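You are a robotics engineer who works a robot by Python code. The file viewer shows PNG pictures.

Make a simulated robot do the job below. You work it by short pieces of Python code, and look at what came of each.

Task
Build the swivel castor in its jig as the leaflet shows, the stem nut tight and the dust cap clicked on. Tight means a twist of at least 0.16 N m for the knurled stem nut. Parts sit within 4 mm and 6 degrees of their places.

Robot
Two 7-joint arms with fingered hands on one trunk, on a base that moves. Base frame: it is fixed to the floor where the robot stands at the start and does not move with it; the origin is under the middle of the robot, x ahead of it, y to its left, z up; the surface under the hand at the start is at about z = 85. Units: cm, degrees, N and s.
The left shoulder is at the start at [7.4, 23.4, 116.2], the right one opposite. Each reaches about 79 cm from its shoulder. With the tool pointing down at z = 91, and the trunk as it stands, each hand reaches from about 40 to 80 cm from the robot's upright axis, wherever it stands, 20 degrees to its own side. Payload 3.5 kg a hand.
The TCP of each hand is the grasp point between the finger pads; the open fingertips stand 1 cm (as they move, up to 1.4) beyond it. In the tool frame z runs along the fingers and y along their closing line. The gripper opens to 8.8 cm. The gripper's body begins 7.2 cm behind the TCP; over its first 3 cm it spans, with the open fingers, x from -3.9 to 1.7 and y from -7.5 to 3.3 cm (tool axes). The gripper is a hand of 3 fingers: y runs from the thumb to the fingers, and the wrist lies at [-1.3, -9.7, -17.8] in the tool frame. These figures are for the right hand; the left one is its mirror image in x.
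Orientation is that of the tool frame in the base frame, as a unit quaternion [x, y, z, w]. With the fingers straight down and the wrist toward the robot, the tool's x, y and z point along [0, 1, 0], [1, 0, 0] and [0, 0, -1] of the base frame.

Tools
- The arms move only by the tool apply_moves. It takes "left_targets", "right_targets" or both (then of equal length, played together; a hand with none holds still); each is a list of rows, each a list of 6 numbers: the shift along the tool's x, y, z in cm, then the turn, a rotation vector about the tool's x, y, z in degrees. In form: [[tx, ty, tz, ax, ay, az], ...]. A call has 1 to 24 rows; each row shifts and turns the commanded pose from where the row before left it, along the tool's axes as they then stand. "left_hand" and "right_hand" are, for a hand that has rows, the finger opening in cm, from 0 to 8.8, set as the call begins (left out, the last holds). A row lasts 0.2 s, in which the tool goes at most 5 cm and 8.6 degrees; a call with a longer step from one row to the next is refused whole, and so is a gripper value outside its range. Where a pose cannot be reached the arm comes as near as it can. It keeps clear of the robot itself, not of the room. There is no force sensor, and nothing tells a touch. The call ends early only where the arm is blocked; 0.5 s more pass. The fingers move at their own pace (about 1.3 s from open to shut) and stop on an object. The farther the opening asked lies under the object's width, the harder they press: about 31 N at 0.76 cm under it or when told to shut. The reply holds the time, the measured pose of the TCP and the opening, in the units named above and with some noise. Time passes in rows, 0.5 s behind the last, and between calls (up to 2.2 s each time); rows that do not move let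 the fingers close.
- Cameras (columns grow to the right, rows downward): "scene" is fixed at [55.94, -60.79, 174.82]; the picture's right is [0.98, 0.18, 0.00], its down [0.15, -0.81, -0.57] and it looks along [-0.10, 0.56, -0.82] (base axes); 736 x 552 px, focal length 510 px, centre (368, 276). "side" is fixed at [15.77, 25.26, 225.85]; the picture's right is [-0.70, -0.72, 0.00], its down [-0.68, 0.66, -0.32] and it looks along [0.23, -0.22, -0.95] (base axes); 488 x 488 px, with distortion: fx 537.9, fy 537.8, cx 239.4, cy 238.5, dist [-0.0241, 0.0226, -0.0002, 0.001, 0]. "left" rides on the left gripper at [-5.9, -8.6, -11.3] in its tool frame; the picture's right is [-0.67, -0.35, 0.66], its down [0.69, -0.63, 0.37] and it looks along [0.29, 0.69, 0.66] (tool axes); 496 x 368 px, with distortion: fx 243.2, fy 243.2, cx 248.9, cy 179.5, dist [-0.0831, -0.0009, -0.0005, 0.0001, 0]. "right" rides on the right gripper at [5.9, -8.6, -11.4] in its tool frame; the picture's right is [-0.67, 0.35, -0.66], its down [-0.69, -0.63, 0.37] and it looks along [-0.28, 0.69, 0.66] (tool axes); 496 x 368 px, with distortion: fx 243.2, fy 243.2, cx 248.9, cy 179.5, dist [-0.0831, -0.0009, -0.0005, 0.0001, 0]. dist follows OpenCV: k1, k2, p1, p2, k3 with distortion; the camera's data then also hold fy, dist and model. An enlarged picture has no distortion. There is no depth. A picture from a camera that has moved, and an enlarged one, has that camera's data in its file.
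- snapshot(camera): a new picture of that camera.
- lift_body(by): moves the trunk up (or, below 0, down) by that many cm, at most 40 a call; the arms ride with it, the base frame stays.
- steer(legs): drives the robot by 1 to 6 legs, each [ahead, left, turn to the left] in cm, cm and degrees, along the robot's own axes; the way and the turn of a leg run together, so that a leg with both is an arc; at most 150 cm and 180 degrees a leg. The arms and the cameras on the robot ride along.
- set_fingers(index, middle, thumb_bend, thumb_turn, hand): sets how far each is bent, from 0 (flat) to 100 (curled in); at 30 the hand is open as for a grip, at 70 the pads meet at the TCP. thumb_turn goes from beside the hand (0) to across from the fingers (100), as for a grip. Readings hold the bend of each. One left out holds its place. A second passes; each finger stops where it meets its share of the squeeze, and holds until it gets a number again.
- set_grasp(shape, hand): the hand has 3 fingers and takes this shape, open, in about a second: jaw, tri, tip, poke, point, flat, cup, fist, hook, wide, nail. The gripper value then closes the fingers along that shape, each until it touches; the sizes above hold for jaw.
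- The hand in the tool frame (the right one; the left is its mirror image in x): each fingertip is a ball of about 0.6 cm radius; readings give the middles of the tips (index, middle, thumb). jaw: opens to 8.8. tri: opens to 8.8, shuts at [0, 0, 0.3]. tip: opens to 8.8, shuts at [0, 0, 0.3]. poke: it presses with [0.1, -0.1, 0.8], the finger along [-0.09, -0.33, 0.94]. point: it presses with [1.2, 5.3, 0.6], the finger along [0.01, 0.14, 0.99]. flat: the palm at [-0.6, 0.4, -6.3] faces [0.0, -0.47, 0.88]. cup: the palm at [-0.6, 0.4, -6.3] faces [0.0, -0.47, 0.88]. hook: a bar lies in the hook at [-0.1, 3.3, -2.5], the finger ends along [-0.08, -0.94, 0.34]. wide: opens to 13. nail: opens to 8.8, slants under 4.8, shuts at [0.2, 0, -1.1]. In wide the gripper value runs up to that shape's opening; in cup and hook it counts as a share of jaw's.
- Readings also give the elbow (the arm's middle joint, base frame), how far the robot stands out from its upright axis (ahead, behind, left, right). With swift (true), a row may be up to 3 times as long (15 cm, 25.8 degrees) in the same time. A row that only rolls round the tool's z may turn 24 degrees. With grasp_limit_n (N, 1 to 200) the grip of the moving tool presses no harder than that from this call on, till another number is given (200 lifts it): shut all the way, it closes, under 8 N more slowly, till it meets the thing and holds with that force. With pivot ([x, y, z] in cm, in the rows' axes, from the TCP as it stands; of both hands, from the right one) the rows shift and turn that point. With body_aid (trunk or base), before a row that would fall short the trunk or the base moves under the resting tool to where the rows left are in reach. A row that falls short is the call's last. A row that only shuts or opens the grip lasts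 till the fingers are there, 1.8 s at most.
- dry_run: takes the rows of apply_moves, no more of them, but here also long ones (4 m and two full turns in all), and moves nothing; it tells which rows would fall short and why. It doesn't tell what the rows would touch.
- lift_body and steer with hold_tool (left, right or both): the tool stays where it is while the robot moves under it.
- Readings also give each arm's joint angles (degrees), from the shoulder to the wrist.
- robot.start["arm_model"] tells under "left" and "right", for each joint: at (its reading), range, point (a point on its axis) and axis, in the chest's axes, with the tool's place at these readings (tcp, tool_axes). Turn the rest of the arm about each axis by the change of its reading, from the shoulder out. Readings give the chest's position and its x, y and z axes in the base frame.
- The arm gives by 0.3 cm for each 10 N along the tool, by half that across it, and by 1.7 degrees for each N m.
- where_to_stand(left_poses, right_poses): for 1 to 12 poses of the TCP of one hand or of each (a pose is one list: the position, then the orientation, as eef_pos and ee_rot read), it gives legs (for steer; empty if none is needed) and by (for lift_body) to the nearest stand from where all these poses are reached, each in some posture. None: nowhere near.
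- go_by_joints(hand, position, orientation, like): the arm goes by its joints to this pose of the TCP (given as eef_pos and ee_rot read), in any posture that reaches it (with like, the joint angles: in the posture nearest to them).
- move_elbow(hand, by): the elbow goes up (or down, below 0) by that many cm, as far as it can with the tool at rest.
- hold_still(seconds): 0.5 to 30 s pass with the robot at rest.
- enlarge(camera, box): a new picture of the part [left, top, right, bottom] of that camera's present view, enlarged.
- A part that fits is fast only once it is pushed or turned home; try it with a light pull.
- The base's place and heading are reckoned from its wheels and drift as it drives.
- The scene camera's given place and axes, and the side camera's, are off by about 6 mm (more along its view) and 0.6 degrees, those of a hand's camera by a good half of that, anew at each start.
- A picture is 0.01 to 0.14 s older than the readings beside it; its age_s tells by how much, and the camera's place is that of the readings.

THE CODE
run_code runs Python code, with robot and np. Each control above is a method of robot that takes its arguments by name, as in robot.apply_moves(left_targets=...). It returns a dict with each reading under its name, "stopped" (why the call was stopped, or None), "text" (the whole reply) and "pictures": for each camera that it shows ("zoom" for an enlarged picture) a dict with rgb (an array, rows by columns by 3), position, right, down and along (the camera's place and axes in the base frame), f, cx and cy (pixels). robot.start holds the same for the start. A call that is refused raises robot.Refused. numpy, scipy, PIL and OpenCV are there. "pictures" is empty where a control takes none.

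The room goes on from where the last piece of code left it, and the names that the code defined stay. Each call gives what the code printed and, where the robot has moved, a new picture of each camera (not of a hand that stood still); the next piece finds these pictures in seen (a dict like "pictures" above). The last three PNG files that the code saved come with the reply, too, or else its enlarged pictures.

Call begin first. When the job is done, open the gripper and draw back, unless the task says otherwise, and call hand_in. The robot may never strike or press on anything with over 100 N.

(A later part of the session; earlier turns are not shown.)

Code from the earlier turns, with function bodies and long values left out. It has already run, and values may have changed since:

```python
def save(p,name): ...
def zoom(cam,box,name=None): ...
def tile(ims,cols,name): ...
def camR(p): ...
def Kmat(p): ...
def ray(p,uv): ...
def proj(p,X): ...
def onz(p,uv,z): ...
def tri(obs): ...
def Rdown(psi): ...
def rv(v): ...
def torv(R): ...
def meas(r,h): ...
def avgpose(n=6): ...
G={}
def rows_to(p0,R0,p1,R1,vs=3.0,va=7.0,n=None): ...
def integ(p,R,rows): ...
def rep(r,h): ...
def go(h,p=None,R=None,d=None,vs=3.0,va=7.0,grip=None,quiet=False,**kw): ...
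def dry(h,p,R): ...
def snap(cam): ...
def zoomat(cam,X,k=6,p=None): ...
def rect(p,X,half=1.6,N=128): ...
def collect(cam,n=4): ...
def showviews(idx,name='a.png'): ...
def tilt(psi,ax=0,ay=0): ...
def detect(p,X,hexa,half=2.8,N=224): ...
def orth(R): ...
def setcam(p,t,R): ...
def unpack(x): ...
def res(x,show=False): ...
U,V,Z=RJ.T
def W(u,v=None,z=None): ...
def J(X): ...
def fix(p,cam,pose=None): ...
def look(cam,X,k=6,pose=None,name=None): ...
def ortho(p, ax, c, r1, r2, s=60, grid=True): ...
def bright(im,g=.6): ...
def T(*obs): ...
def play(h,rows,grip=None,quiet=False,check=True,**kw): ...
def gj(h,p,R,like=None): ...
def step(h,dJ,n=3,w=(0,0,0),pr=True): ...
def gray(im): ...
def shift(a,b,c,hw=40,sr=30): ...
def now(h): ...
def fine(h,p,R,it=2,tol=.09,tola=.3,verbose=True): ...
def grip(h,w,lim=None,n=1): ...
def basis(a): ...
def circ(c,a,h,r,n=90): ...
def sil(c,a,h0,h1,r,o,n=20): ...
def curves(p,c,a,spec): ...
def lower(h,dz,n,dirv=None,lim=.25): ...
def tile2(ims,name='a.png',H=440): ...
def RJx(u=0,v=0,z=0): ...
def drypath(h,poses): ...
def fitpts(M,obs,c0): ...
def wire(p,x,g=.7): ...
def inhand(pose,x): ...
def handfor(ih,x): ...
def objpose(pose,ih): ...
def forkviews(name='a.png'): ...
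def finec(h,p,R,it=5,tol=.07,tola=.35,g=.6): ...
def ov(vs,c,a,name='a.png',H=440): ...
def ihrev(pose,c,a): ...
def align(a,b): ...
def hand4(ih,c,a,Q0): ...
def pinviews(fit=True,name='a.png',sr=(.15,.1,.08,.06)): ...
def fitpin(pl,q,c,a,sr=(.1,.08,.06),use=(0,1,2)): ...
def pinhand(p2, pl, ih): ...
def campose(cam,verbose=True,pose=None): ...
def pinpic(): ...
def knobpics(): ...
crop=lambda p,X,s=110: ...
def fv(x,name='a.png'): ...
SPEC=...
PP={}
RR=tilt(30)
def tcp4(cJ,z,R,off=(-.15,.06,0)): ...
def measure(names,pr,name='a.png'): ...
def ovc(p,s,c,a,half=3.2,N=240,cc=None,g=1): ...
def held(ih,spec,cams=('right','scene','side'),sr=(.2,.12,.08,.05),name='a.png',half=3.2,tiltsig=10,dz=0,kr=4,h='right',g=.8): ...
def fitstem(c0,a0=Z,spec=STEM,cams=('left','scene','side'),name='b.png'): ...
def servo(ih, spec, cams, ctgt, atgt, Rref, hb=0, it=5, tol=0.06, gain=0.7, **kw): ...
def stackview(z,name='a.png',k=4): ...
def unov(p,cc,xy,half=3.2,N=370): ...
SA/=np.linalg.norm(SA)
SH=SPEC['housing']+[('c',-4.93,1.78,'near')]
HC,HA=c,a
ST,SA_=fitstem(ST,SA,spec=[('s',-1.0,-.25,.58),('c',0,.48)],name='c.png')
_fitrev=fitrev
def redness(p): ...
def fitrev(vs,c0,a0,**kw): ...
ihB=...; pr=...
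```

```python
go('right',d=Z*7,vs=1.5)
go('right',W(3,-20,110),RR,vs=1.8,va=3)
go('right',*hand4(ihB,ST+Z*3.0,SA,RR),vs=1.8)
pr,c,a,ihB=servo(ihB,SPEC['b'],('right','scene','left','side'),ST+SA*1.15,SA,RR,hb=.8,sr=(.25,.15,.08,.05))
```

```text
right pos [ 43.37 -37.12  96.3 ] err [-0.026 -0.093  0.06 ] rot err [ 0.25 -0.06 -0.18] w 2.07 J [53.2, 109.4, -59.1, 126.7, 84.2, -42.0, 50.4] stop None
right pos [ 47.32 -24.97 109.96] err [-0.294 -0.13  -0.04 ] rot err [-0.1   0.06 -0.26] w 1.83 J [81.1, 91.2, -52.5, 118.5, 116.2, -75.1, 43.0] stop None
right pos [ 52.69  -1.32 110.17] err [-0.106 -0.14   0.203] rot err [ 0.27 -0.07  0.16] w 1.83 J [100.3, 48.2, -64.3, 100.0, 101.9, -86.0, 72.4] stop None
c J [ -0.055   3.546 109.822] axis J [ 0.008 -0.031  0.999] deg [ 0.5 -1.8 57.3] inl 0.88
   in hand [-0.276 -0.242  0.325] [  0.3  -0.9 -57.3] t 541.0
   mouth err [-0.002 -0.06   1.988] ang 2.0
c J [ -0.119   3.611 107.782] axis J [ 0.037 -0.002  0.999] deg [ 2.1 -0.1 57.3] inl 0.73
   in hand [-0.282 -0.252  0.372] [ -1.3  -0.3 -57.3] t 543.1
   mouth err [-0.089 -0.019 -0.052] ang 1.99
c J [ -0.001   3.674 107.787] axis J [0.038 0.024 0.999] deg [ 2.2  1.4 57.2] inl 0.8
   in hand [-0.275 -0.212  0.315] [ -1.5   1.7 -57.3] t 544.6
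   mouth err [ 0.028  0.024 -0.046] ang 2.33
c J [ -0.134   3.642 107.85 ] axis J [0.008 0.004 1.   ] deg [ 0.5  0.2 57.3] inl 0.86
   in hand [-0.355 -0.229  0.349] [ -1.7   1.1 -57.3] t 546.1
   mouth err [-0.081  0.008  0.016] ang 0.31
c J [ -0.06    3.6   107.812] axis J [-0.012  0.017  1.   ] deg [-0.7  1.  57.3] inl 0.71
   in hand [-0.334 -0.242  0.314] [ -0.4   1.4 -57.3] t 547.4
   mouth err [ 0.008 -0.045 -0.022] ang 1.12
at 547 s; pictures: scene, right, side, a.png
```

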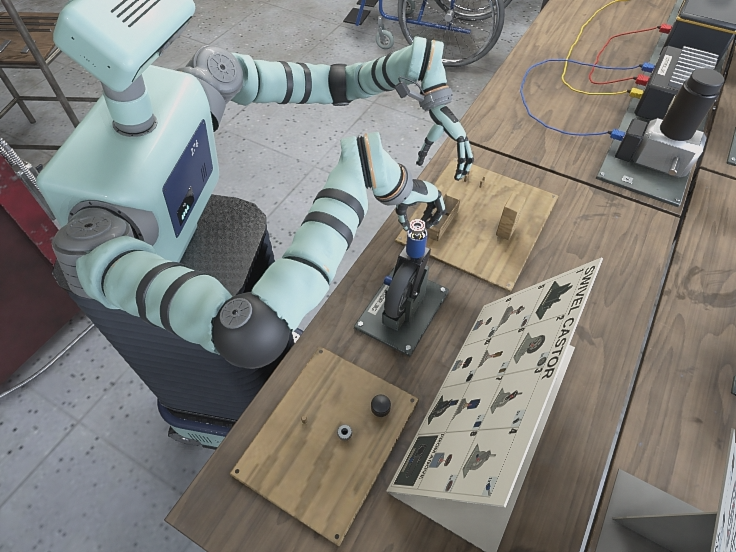

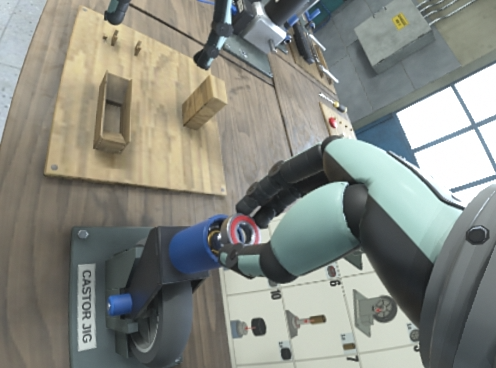

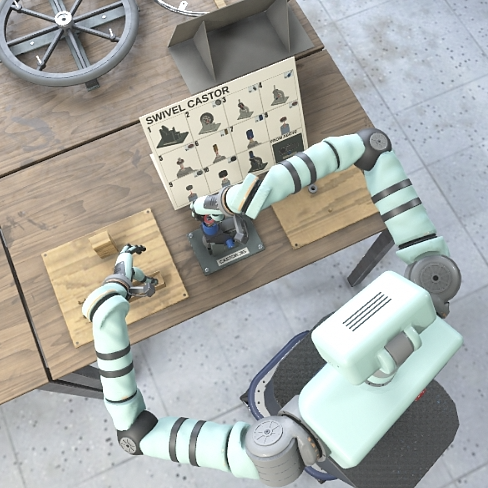

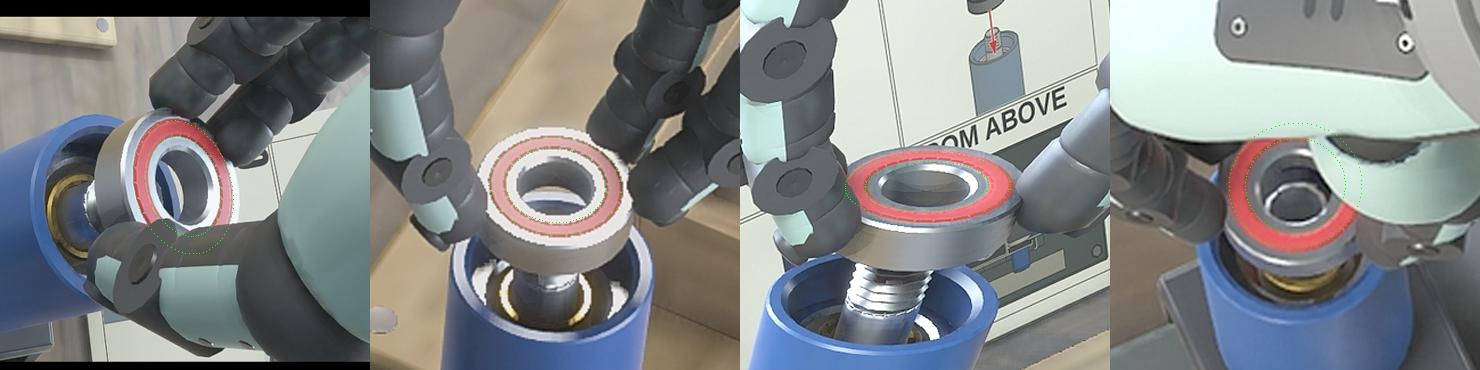

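```python
go('right',d=V*.04-SA*.2,quiet=True)
r=lower('right',.3,3,dirv=-SA,lim=.25)
go('right',d=U*.05,quiet=True)
r=lower('right',.15,3,dirv=-SA,lim=.2)
pr,c,a,ihB=held(ihB,SPEC['b'],('right','scene','left','side'))
```

```text
0.30 lag -0.08 J [ -0.149   4.007 107.56 ] rot [-0.02 -0.11 -0.1 ] w 2.08
0.60 lag -0.15 J [ -0.033   4.038 107.19 ] rot [-0.02 -0.11 -0.1 ] w 2.08
0.90 lag -0.03 J [ -0.2     4.031 107.01 ] rot [-0.11  0.02 -0.1 ] w 2.09
0.15 lag 0.10 J [ -0.095   4.005 106.93 ] rot [0. 0. 0.] w 2.09
0.30 lag -0.06 J [ -0.081   4.053 106.62 ] rot [0. 0. 0.] w 2.09
0.45 lag 0.05 J [ -0.1     4.078 106.58 ] rot [ 0.07 -0.25  0.  ] w 2.09
c J [ -0.016   3.655 106.423] axis J [-0.009 -0.011  1.   ] deg [-0.5 -0.6 57.3] inl 0.9
   in hand [-0.285 -0.28   0.25 ] [ -1.5   0.3 -57.3] t 553.4
at 553 s; pictures: scene, right, side, a.png
```

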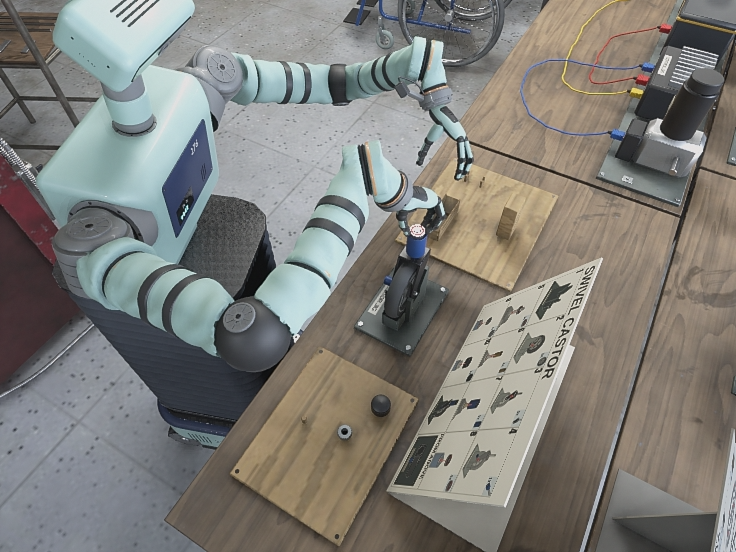

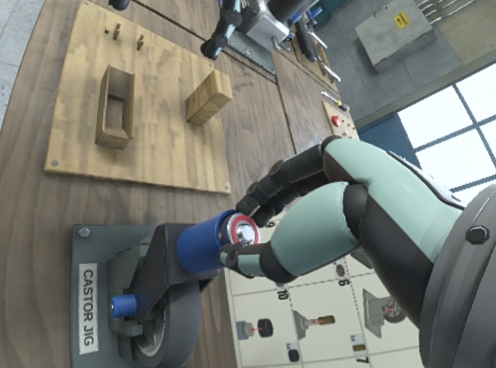

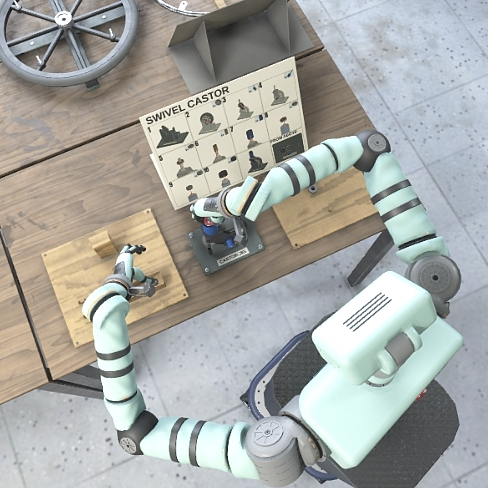

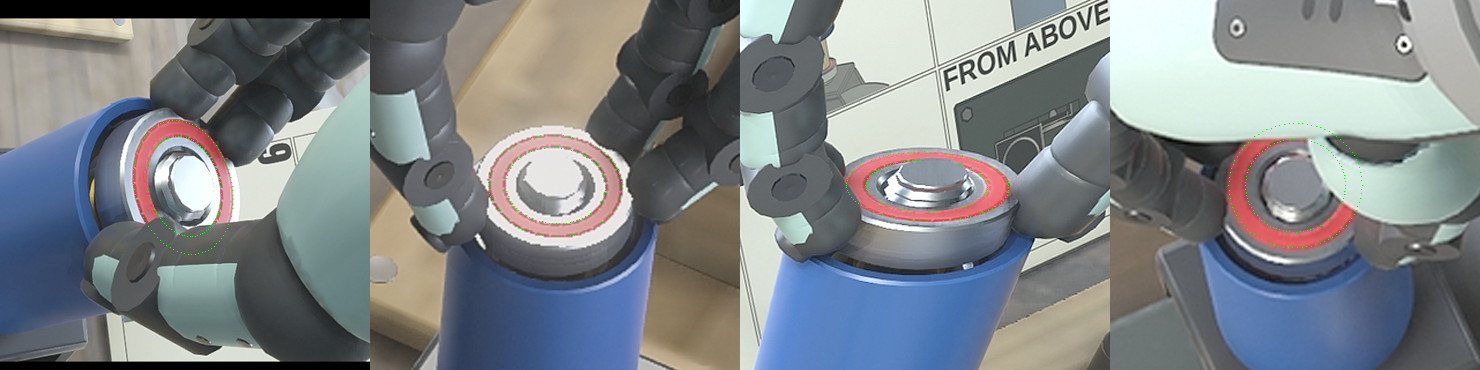

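```python
go('right',d=-SA*.08,quiet=True)
grip('right',4.2)
go('right',d=SA*5,vs=1.2)
v=stackview(105,'b.png',5)
c,a=fitrev([(p,SPEC['b']) for p in v],ST-SA*1.05,SA,name=None,sr=(.3,.15,.08,.05),tiltsig=3)
tile([ovc(p,SPEC['b'],c,a,2.6,370,c,.8) for p in v],4,'a.png')
```

```text
grip 4.25 [[0.57, 2.67, 0.3], [-0.93, 2.74, 0.38], [0.03, -2.84, 0.16]] [51.0, 51.0, 50.0, 100.0] J [  0.049   3.93  106.41 ] None
right pos [ 52.87  -1.37 111.53] err [ 0.085 -0.276 -0.021] rot err [ 0.28 -0.2   0.04] w 4.22 J [103.0, 47.9, -65.0, 100.0, 101.9, -88.2, 73.1] stop None
c J [  0.13    3.628 105.946] axis J [ 0.029 -0.141  0.99 ] deg [ 1.7 -8.1 56.7] inl 0.54
at 558 s; pictures: scene, right, side, b.png, a.png
```

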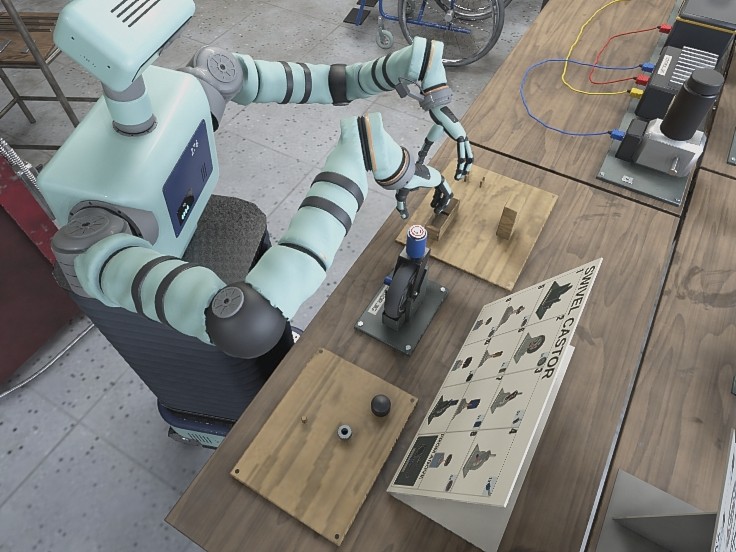

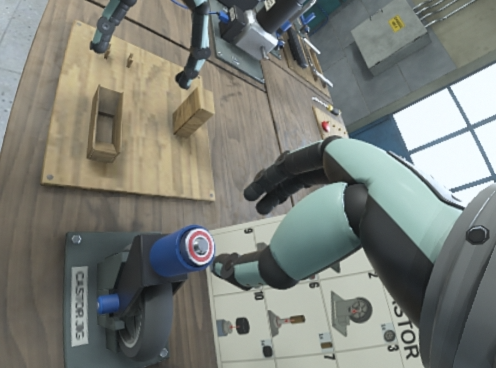

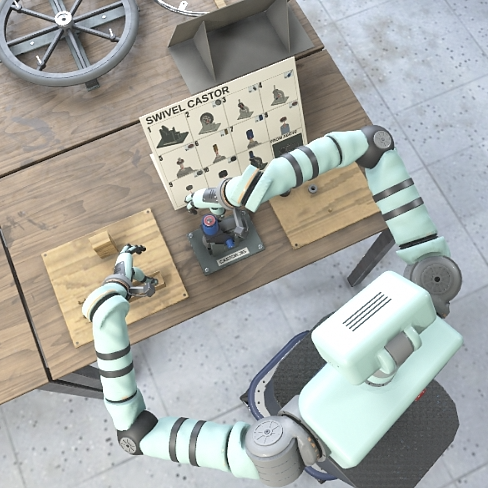

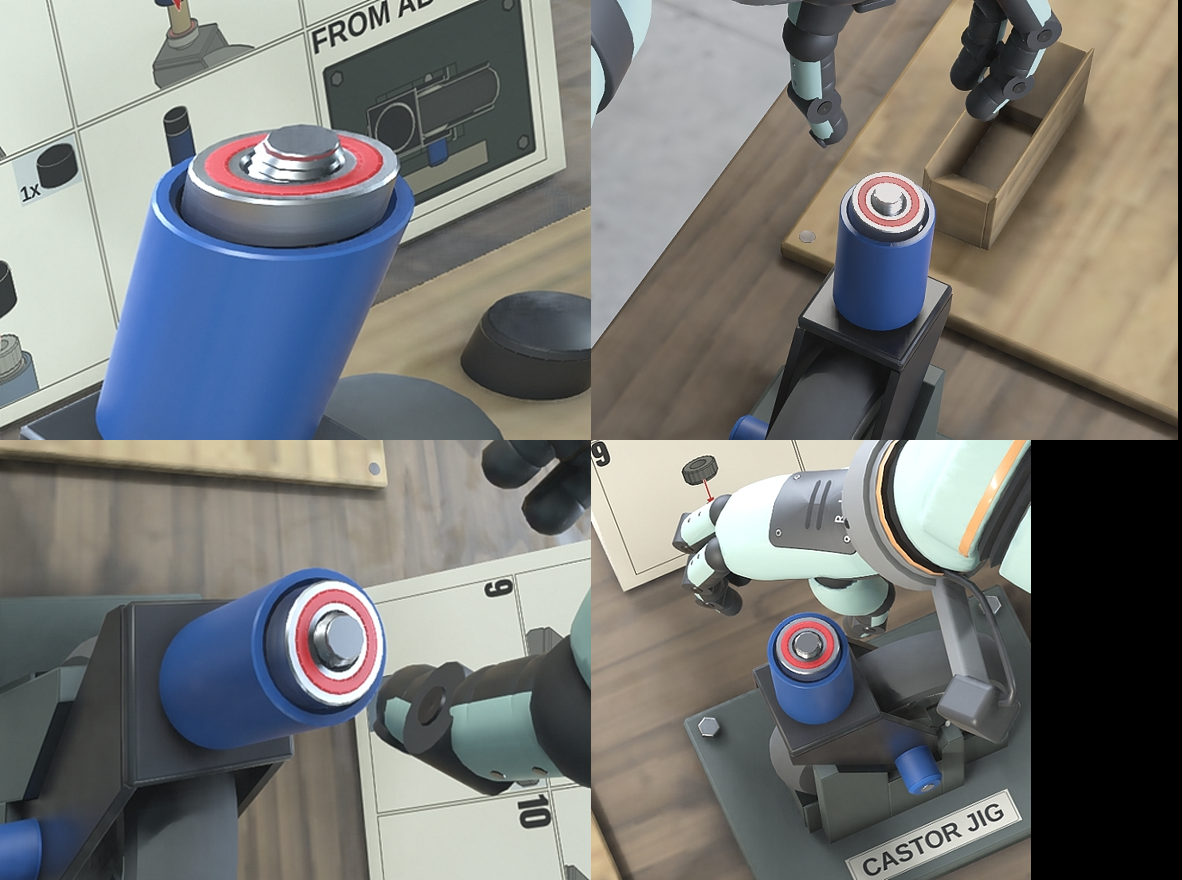

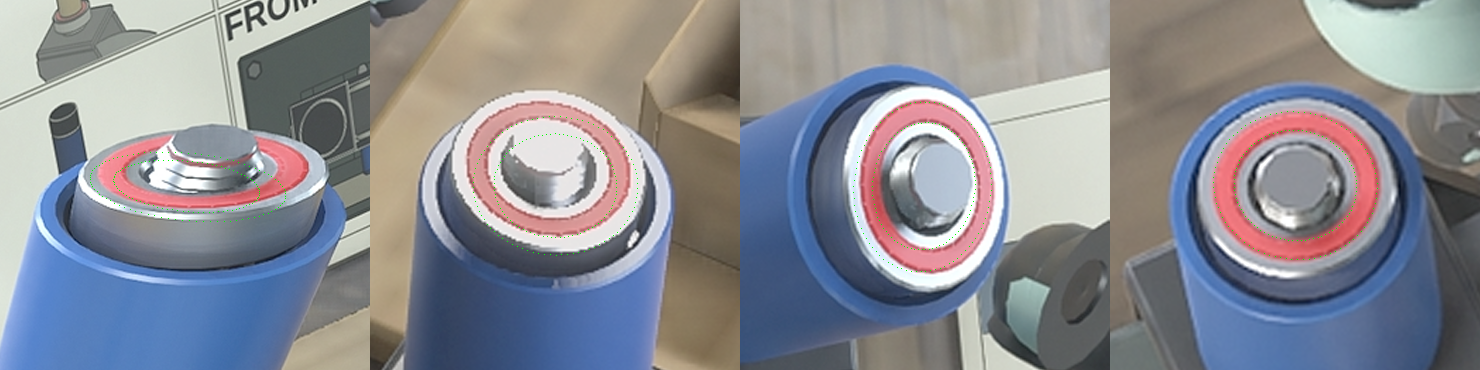

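```python
c,a=fitrev([(p,SPEC['b']) for p in v],ST-SA*.45,SA,name=None,sr=(.2,.15,.08,.05),tiltsig=5); BC,BA=c,a
ims=[ovc(p,SPEC['b'],c,a,2.6,370,c,.8) for p in v]
c,a=fitrev([(p,SH) for p in v],HC,HA,name=None,sr=(.15,.08,.05),tiltsig=3)
ims+=[ovc(p,SH,c,a,4.2,370,c-2*a,.8) for p in v]
tile(ims,4,'a.png')
c,a=fitrev([(p,[('c',0,.48)]) for p in v],ST,SA,name=None,sr=(.1,.08,.05),tiltsig=.1)
```

```text
c J [  0.006   3.619 106.246] axis J [ 0.095 -0.023  0.995] deg [ 5.5 -1.3 57. ] inl 0.81
c J [ -0.002   3.646 105.622] axis J [-0.004  0.01   1.   ] deg [-0.2  0.6 57.3] inl 0.68
c J [ -0.057   3.635 106.68 ] axis J [0.003 0.004 1.   ] deg [ 0.2  0.2 57.3] inl 0.69
at 558 s; pictures: a.png
```

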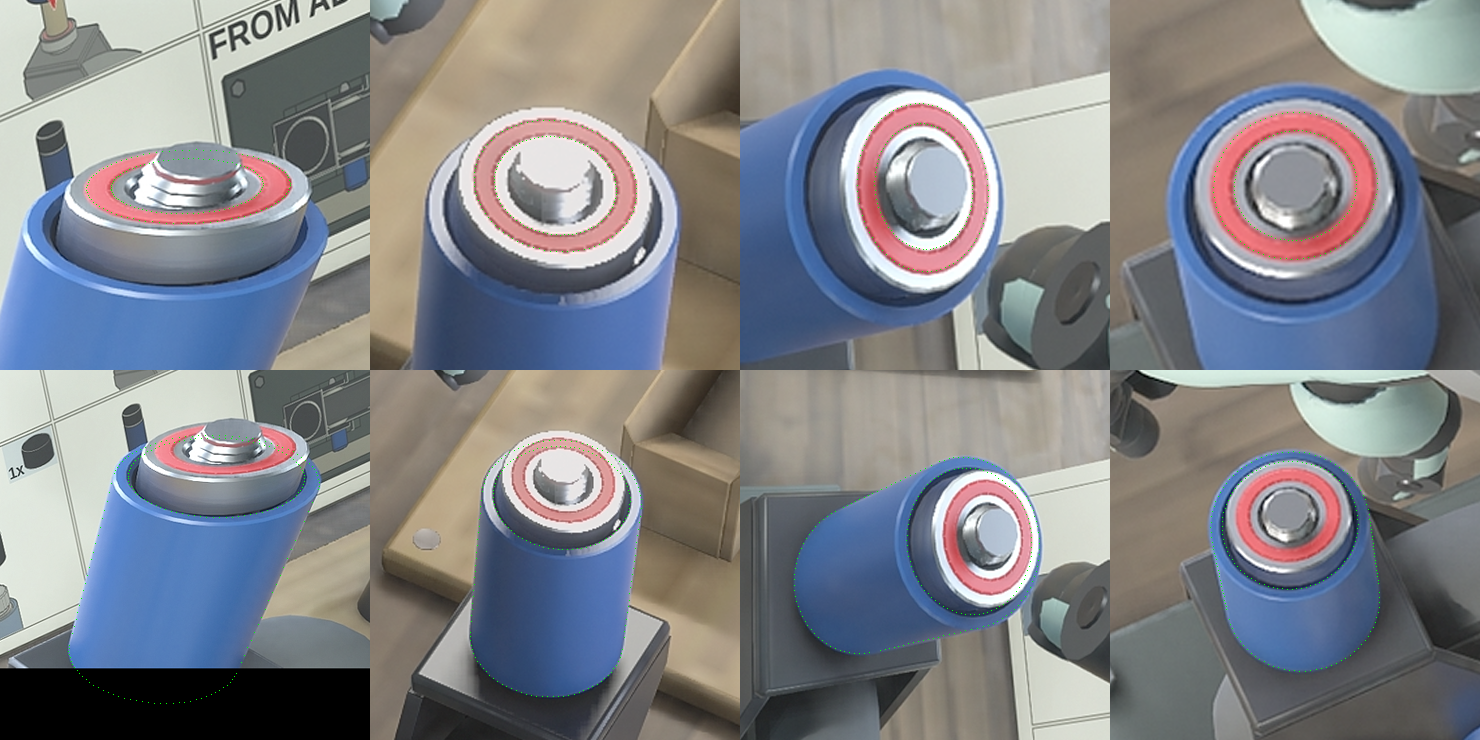

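```python
RN=tilt(-5)
tp_=ST+Z*2.6; tp_=tp_-RN@np.array([-.1,0,0])
ok=drypath('right',[(tp_,RN),(tp_-Z*2.8,RN)])
if ok:
    go('right',tp_+Z*.5,RN,grip=1.5,va=4)
    go('right',tp_-Z*1,RN,vs=.7)
    pr=finec('right',tp_-Z*1,RN,it=3)
    ft=np.array(G['last']['right_fingertips']); print(ft,[J(pr[0]+pr[1]@f)-J(ST) for f in ft])
    v=stackview(107,'a.png',5)
```

```text
every row is in reach
right pos [ 52.8   -1.68 109.8 ] err [ 0.075 -0.214  0.015] rot err [ 0.06 -0.41 -0.11] w 1.44 J [113.8, 43.1, -79.8, 99.5, 105.0, -102.2, 119.5] stop None
right pos [ 52.9   -1.58 108.32] err [ 0.175 -0.114  0.035] rot err [-0.18 -0.48 -0.11] w 1.51 J [112.5, 42.7, -80.5, 100.3, 103.1, -101.4, 120.2] stop None
finec right 2 J [ -0.061   3.7   108.241] e [ 0.025 -0.026 -0.044] a [ 0.159 -0.058 -0.111]
[[ 0.54  1.27  0.22]
 [-0.9   1.38  0.36]
 [-0.01 -1.31  0.28]] [array([1.092, 0.915, 1.339]), array([ 1.562, -0.451,  1.196]), array([-1.265, -0.269,  1.274])]
at 565 s; pictures: scene, right, side, a.png
```

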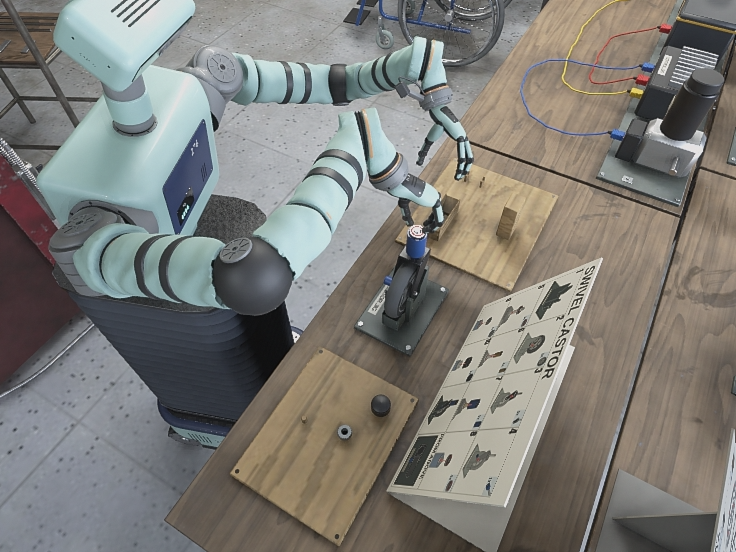

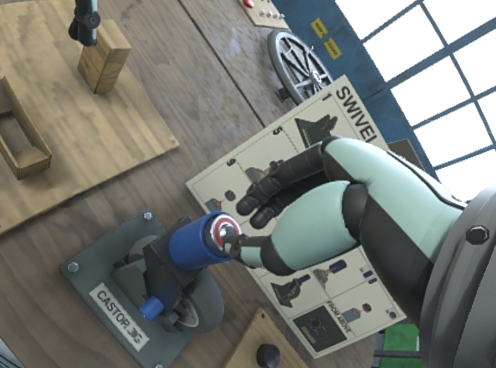

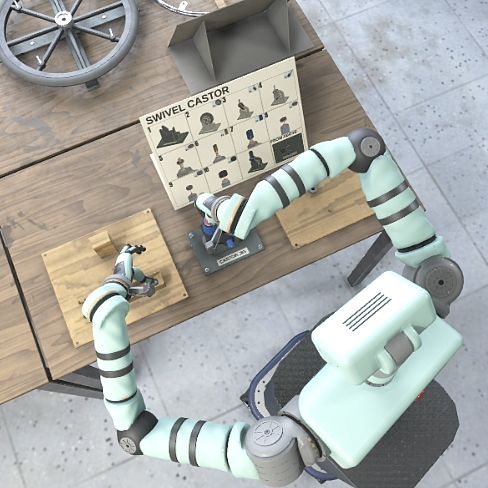

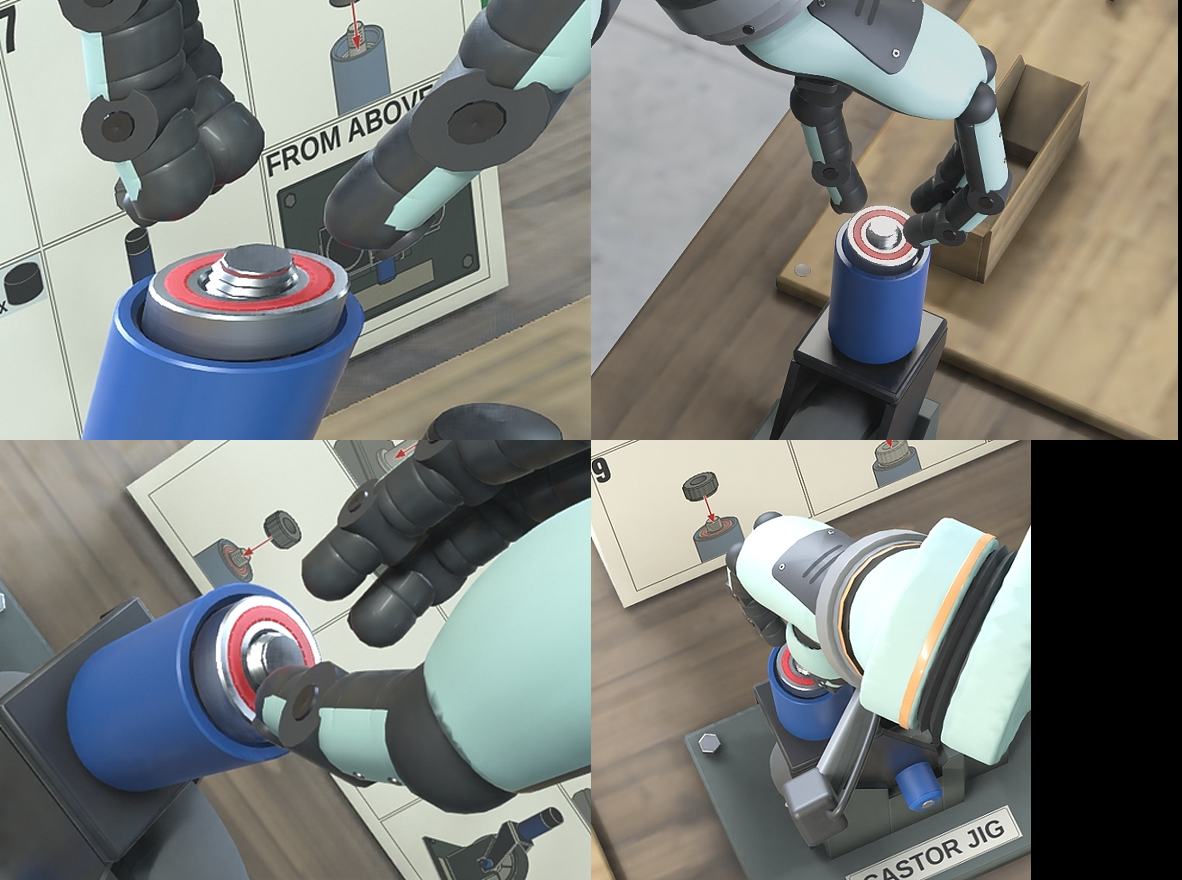

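```python
plL=campose('left',False)
go('right',d=-Z*.75,vs=.4)
ims=[]
for i in range(4):
    r=go('right',d=-Z*.15,quiet=True,check=False); print(J(r['right_eef_pos']),r['right_fingertips'])
    ims.append(look('left',ST-Z*.5,6,plL))
tile2(ims,H=369)
```

```text
right pos [ 52.79  -1.51 107.51] err [ 0.065 -0.044 -0.025] rot err [ 0.24 -0.09 -0.11] w 1.51 J [111.8, 42.4, -80.7, 100.4, 102.5, -100.8, 120.4] stop None
[  0.029   3.689 107.28 ] [[0.54, 1.27, 0.22], [-0.9, 1.38, 0.36], [-0.01, -1.31, 0.28]]
[ -0.     3.71 107.17] [[0.54, 1.27, 0.22], [-0.9, 1.38, 0.36], [-0.01, -1.31, 0.28]]
[ -0.004   3.751 107.08 ] [[0.54, 1.27, 0.22], [-0.9, 1.38, 0.36], [-0.01, -1.31, 0.28]]
[  0.011   3.767 106.89 ] [[0.54, 1.27, 0.22], [-0.9, 1.38, 0.36], [-0.01, -1.31, 0.28]]
at 568 s; pictures: scene, right, side, a.png
```

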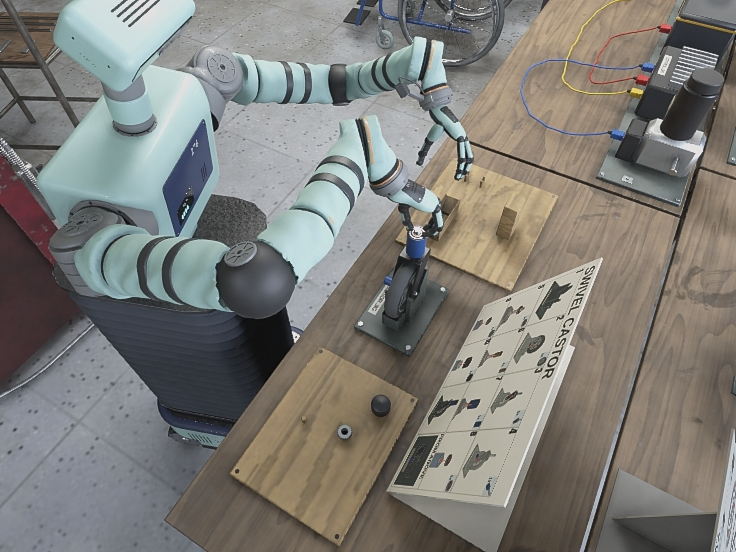

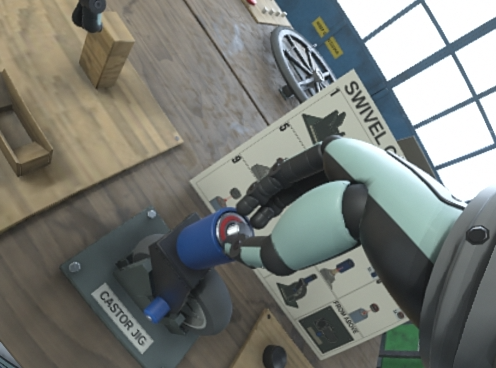

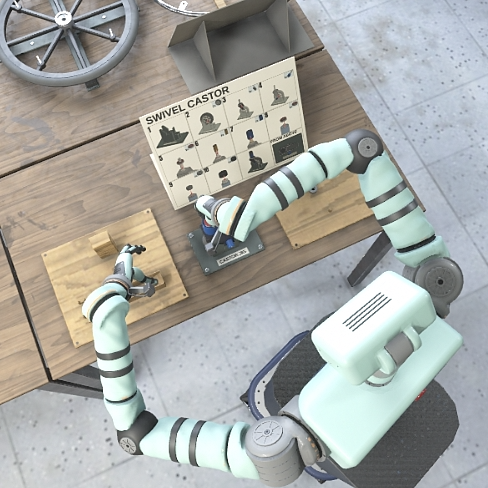

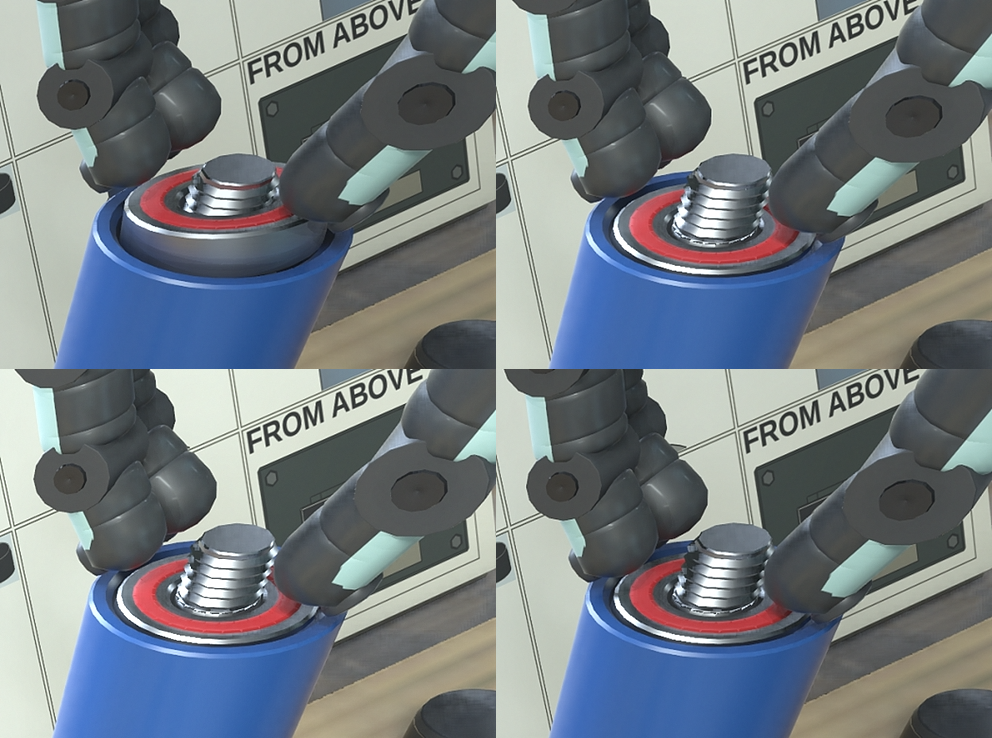

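```python
go('right',d=Z*4.5,vs=1)
go('right',R=RR,grip=4.0)
v=stackview(105,'b.png',5)
c,a=fitrev([(p,SPEC['b']) for p in v],ST-SA*1.05,SA,name=None,sr=(.2,.15,.08,.05),tiltsig=3)
p_=W(0,3.6,108)
for e in (90,120,150): print(e,end=' ');drypath('right',[(p_,RR),(p_,tilt(e))])
for e in (-10,-30,-50): print(e,end=' ');drypath('right',[(p_,RR),(p_,tilt(e))])
print([l for l in G['last']['text'].split('\n') if 'turn' in l])
```

```text
right pos [ 52.98  -1.42 111.43] err [ 0.255  0.046 -0.005] rot err [ 0.08 -0.08 -0.11] w 1.51 J [115.7, 42.9, -79.3, 97.4, 107.8, -102.9, 117.9] stop None
right pos [ 52.89  -1.49 111.5 ] err [ 0.165 -0.024  0.065] rot err [-0.1   0.06 -0.16] w 3.95 J [102.7, 48.2, -64.9, 99.3, 103.3, -87.9, 72.8] stop None
c J [ -0.036   3.66  105.671] axis J [-0.011  0.004  1.   ] deg [-0.6  0.2 57.3] inl 0.79
90 every row is in reach
120 every row is in reach
150 right hand would fall short: row 12 (row 12: joint 5 at its end (1 is at the shoulder); short by 0.1 cm and 11.0 degrees; another posture of the arm reaches the last pose; with body_aid the robot looks for a place from which the rows are in reach)
-10 every row is in reach
-30 every row is in reach
-50 every row is in reach
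[]
at 572 s; pictures: scene, right, side, b.png
```

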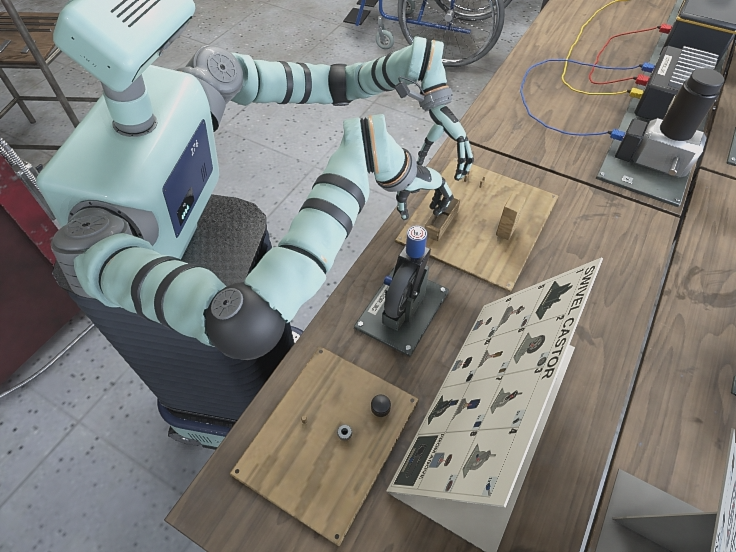

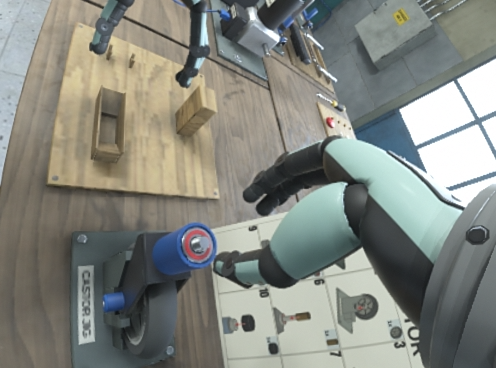

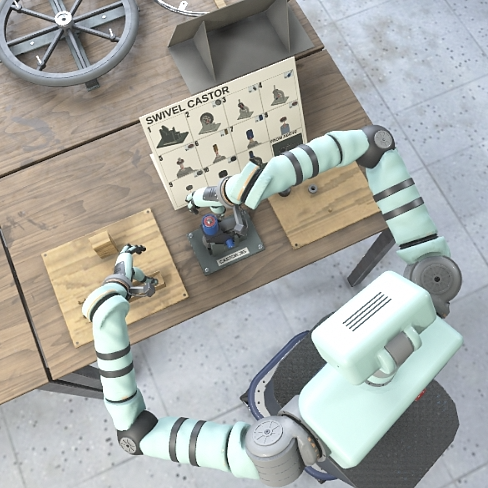

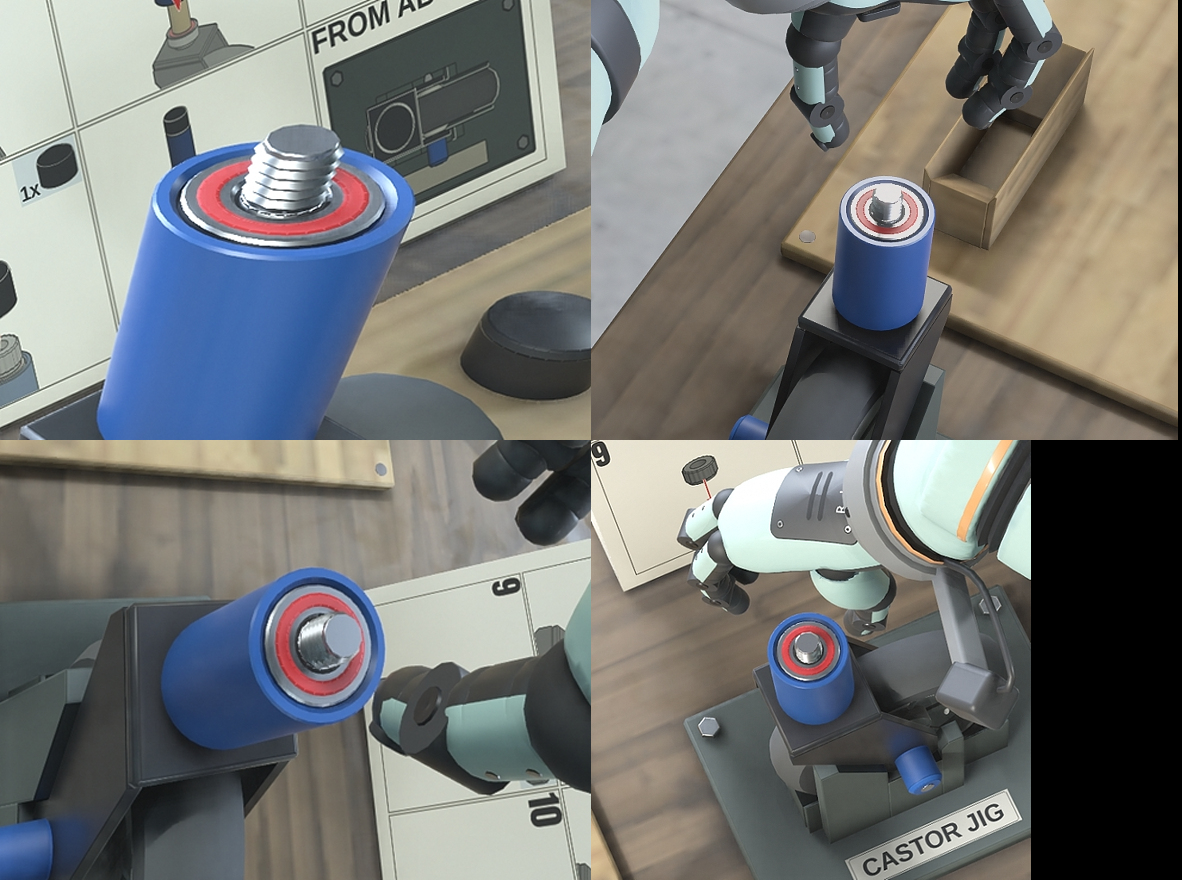

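```python
go('right',W(2,-20,107),RR)
g1=tcp4(PP['nut'],87.15,RR,off=(-.17,-.1,0))
go('right',g1+Z*8,RR)
go('right',g1+Z*2,RR,vs=1.2)
pr=finec('right',g1+Z*2,RR,it=2)
old=PP['nut'].copy(); measure(['nut'],pr,'b.png')
assert np.linalg.norm(old-PP['nut'])<.15
tile2([look('right',W(PP['nut']),3,pr),look('side',W(PP['nut']),6)])
```

```text
right pos [ 46.45 -24.46 106.83] err [-0.223  0.042 -0.17 ] rot err [ 0.06  0.1  -0.26] w 3.96 J [76.0, 91.7, -52.0, 122.8, 110.2, -70.6, 44.7] stop None
right pos [ 45.32 -32.86  94.8 ] err [ 0.029 -0.075 -0.35 ] rot err [ 0.21  0.14 -0.26] w 3.96 J [53.6, 100.2, -56.3, 120.9, 98.6, -42.6, 21.9] stop None
right pos [ 45.23 -32.84  89.18] err [-0.061 -0.055  0.03 ] rot err [ 0.11  0.2  -0.26] w 3.96 J [47.9, 94.8, -58.9, 118.7, 86.2, -36.9, 24.7] stop None
finec right 1 J [  3.502 -28.319  89.171] e [ 0.004 -0.057  0.021] a [0.041 0.233 0.165]
c J [  3.564 -28.463  87.299] axis J [-0. -0.  1.] deg [-0.  -0.  57.3] inl 0.83
   nut moved [ 0.001 -0.014 -0.006]
at 580 s; pictures: scene, right, side, b.png, a.png
```

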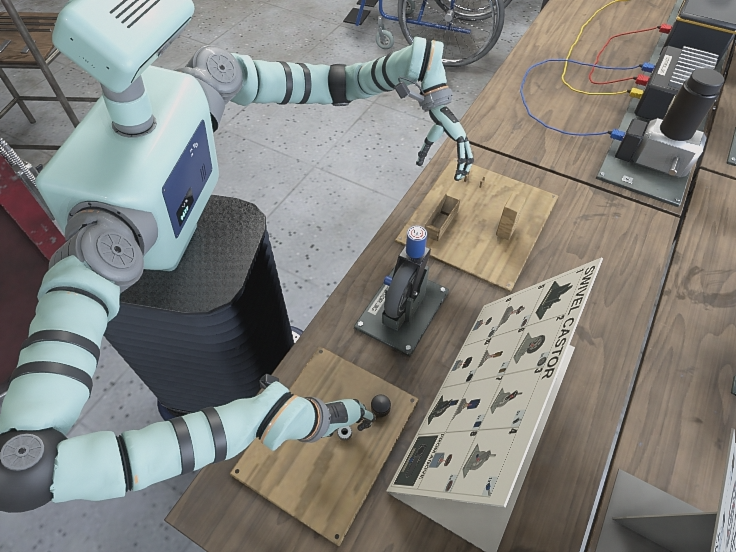

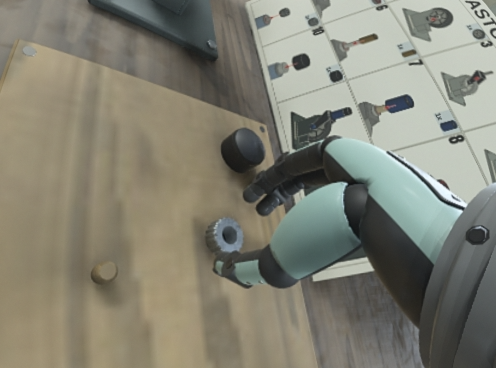

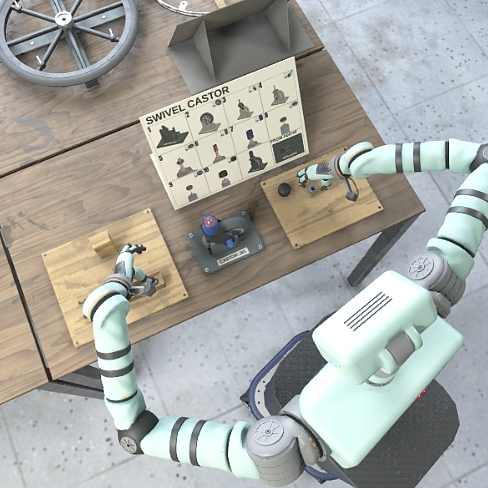

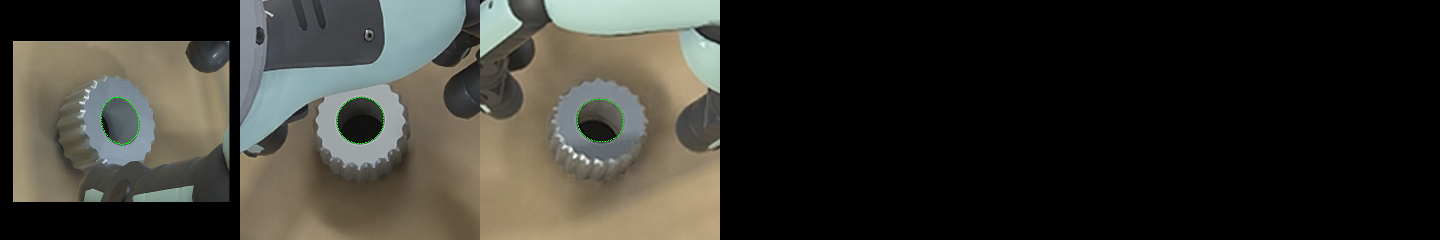

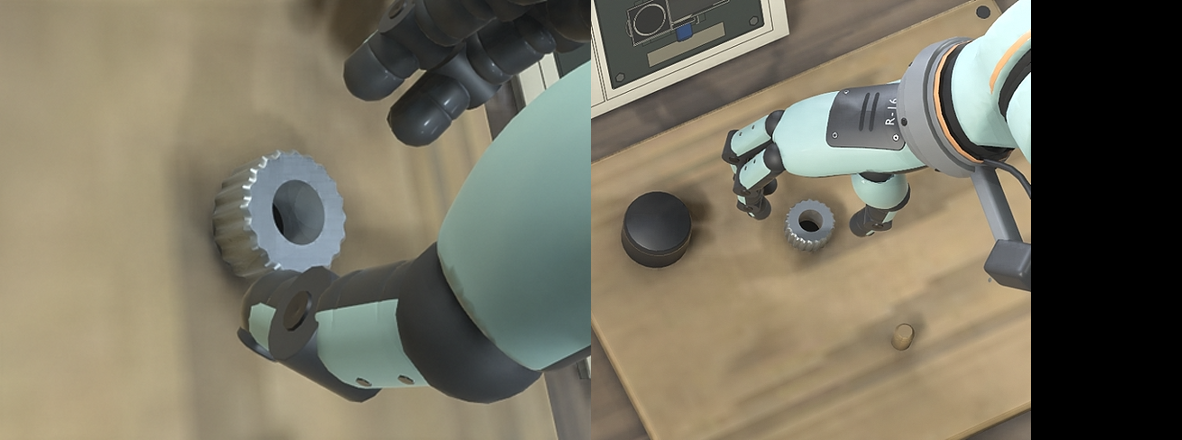

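```python
go('right',g1,RR,vs=.6); finec('right',g1,RR,it=2,tol=.08)
grip('right',0,10)
go('right',d=Z*2.5,vs=.8)
SN=[('c',0,.62),('c',0,1.22,'far'),('s',-1.25,-.15,1.24),('c',-1.36,1.22,'near')]
ihN=(np.array([-.17,-.15,-.15]),np.array([0,0,-1.]))
pr,c,a,ihN=held(ihN,SN,('right','scene','side'),sr=(.25,.15,.1,.08,.05),dz=-.6,tiltsig=3); print(G['last']['right_fingertips'])
```

```text
right pos [ 45.43 -32.75  87.16] err [0.139 0.035 0.01 ] rot err [0.06 0.1  0.41] w 3.96 J [46.2, 92.6, -59.5, 117.1, 83.3, -35.3, 24.2] stop None
finec right 1 J [  3.446 -28.261  87.176] e [-0.052  0.001  0.026] a [ 0.345 -0.159 -0.162]
grip 1.78 [[0.58, 1.53, 0.32], [-1.0, 1.52, 0.36], [0.04, -1.55, 0.33]] [62.0, 61.0, 62.0, 100.0] J [  3.516 -28.198  87.08 ] None
right pos [ 45.17 -32.73  89.68] err [-0.121  0.055  0.03 ] rot err [ 0.18 -0.37 -0.26] w 1.79 J [47.8, 95.7, -58.2, 119.4, 86.5, -36.6, 24.7] stop None
c J [  3.659 -28.424  89.652] axis J [-0.016  0.026  1.   ] deg [-0.9  1.5 57.3] inl 0.56
   in hand [-0.266  0.098 -0.059] [  1.7   1.  -57.3] t 585.8
[[0.58, 1.53, 0.32], [-0.92, 1.5, 0.38], [0.04, -1.5, 0.27]]
at 586 s; pictures: scene, right, side, a.png
```

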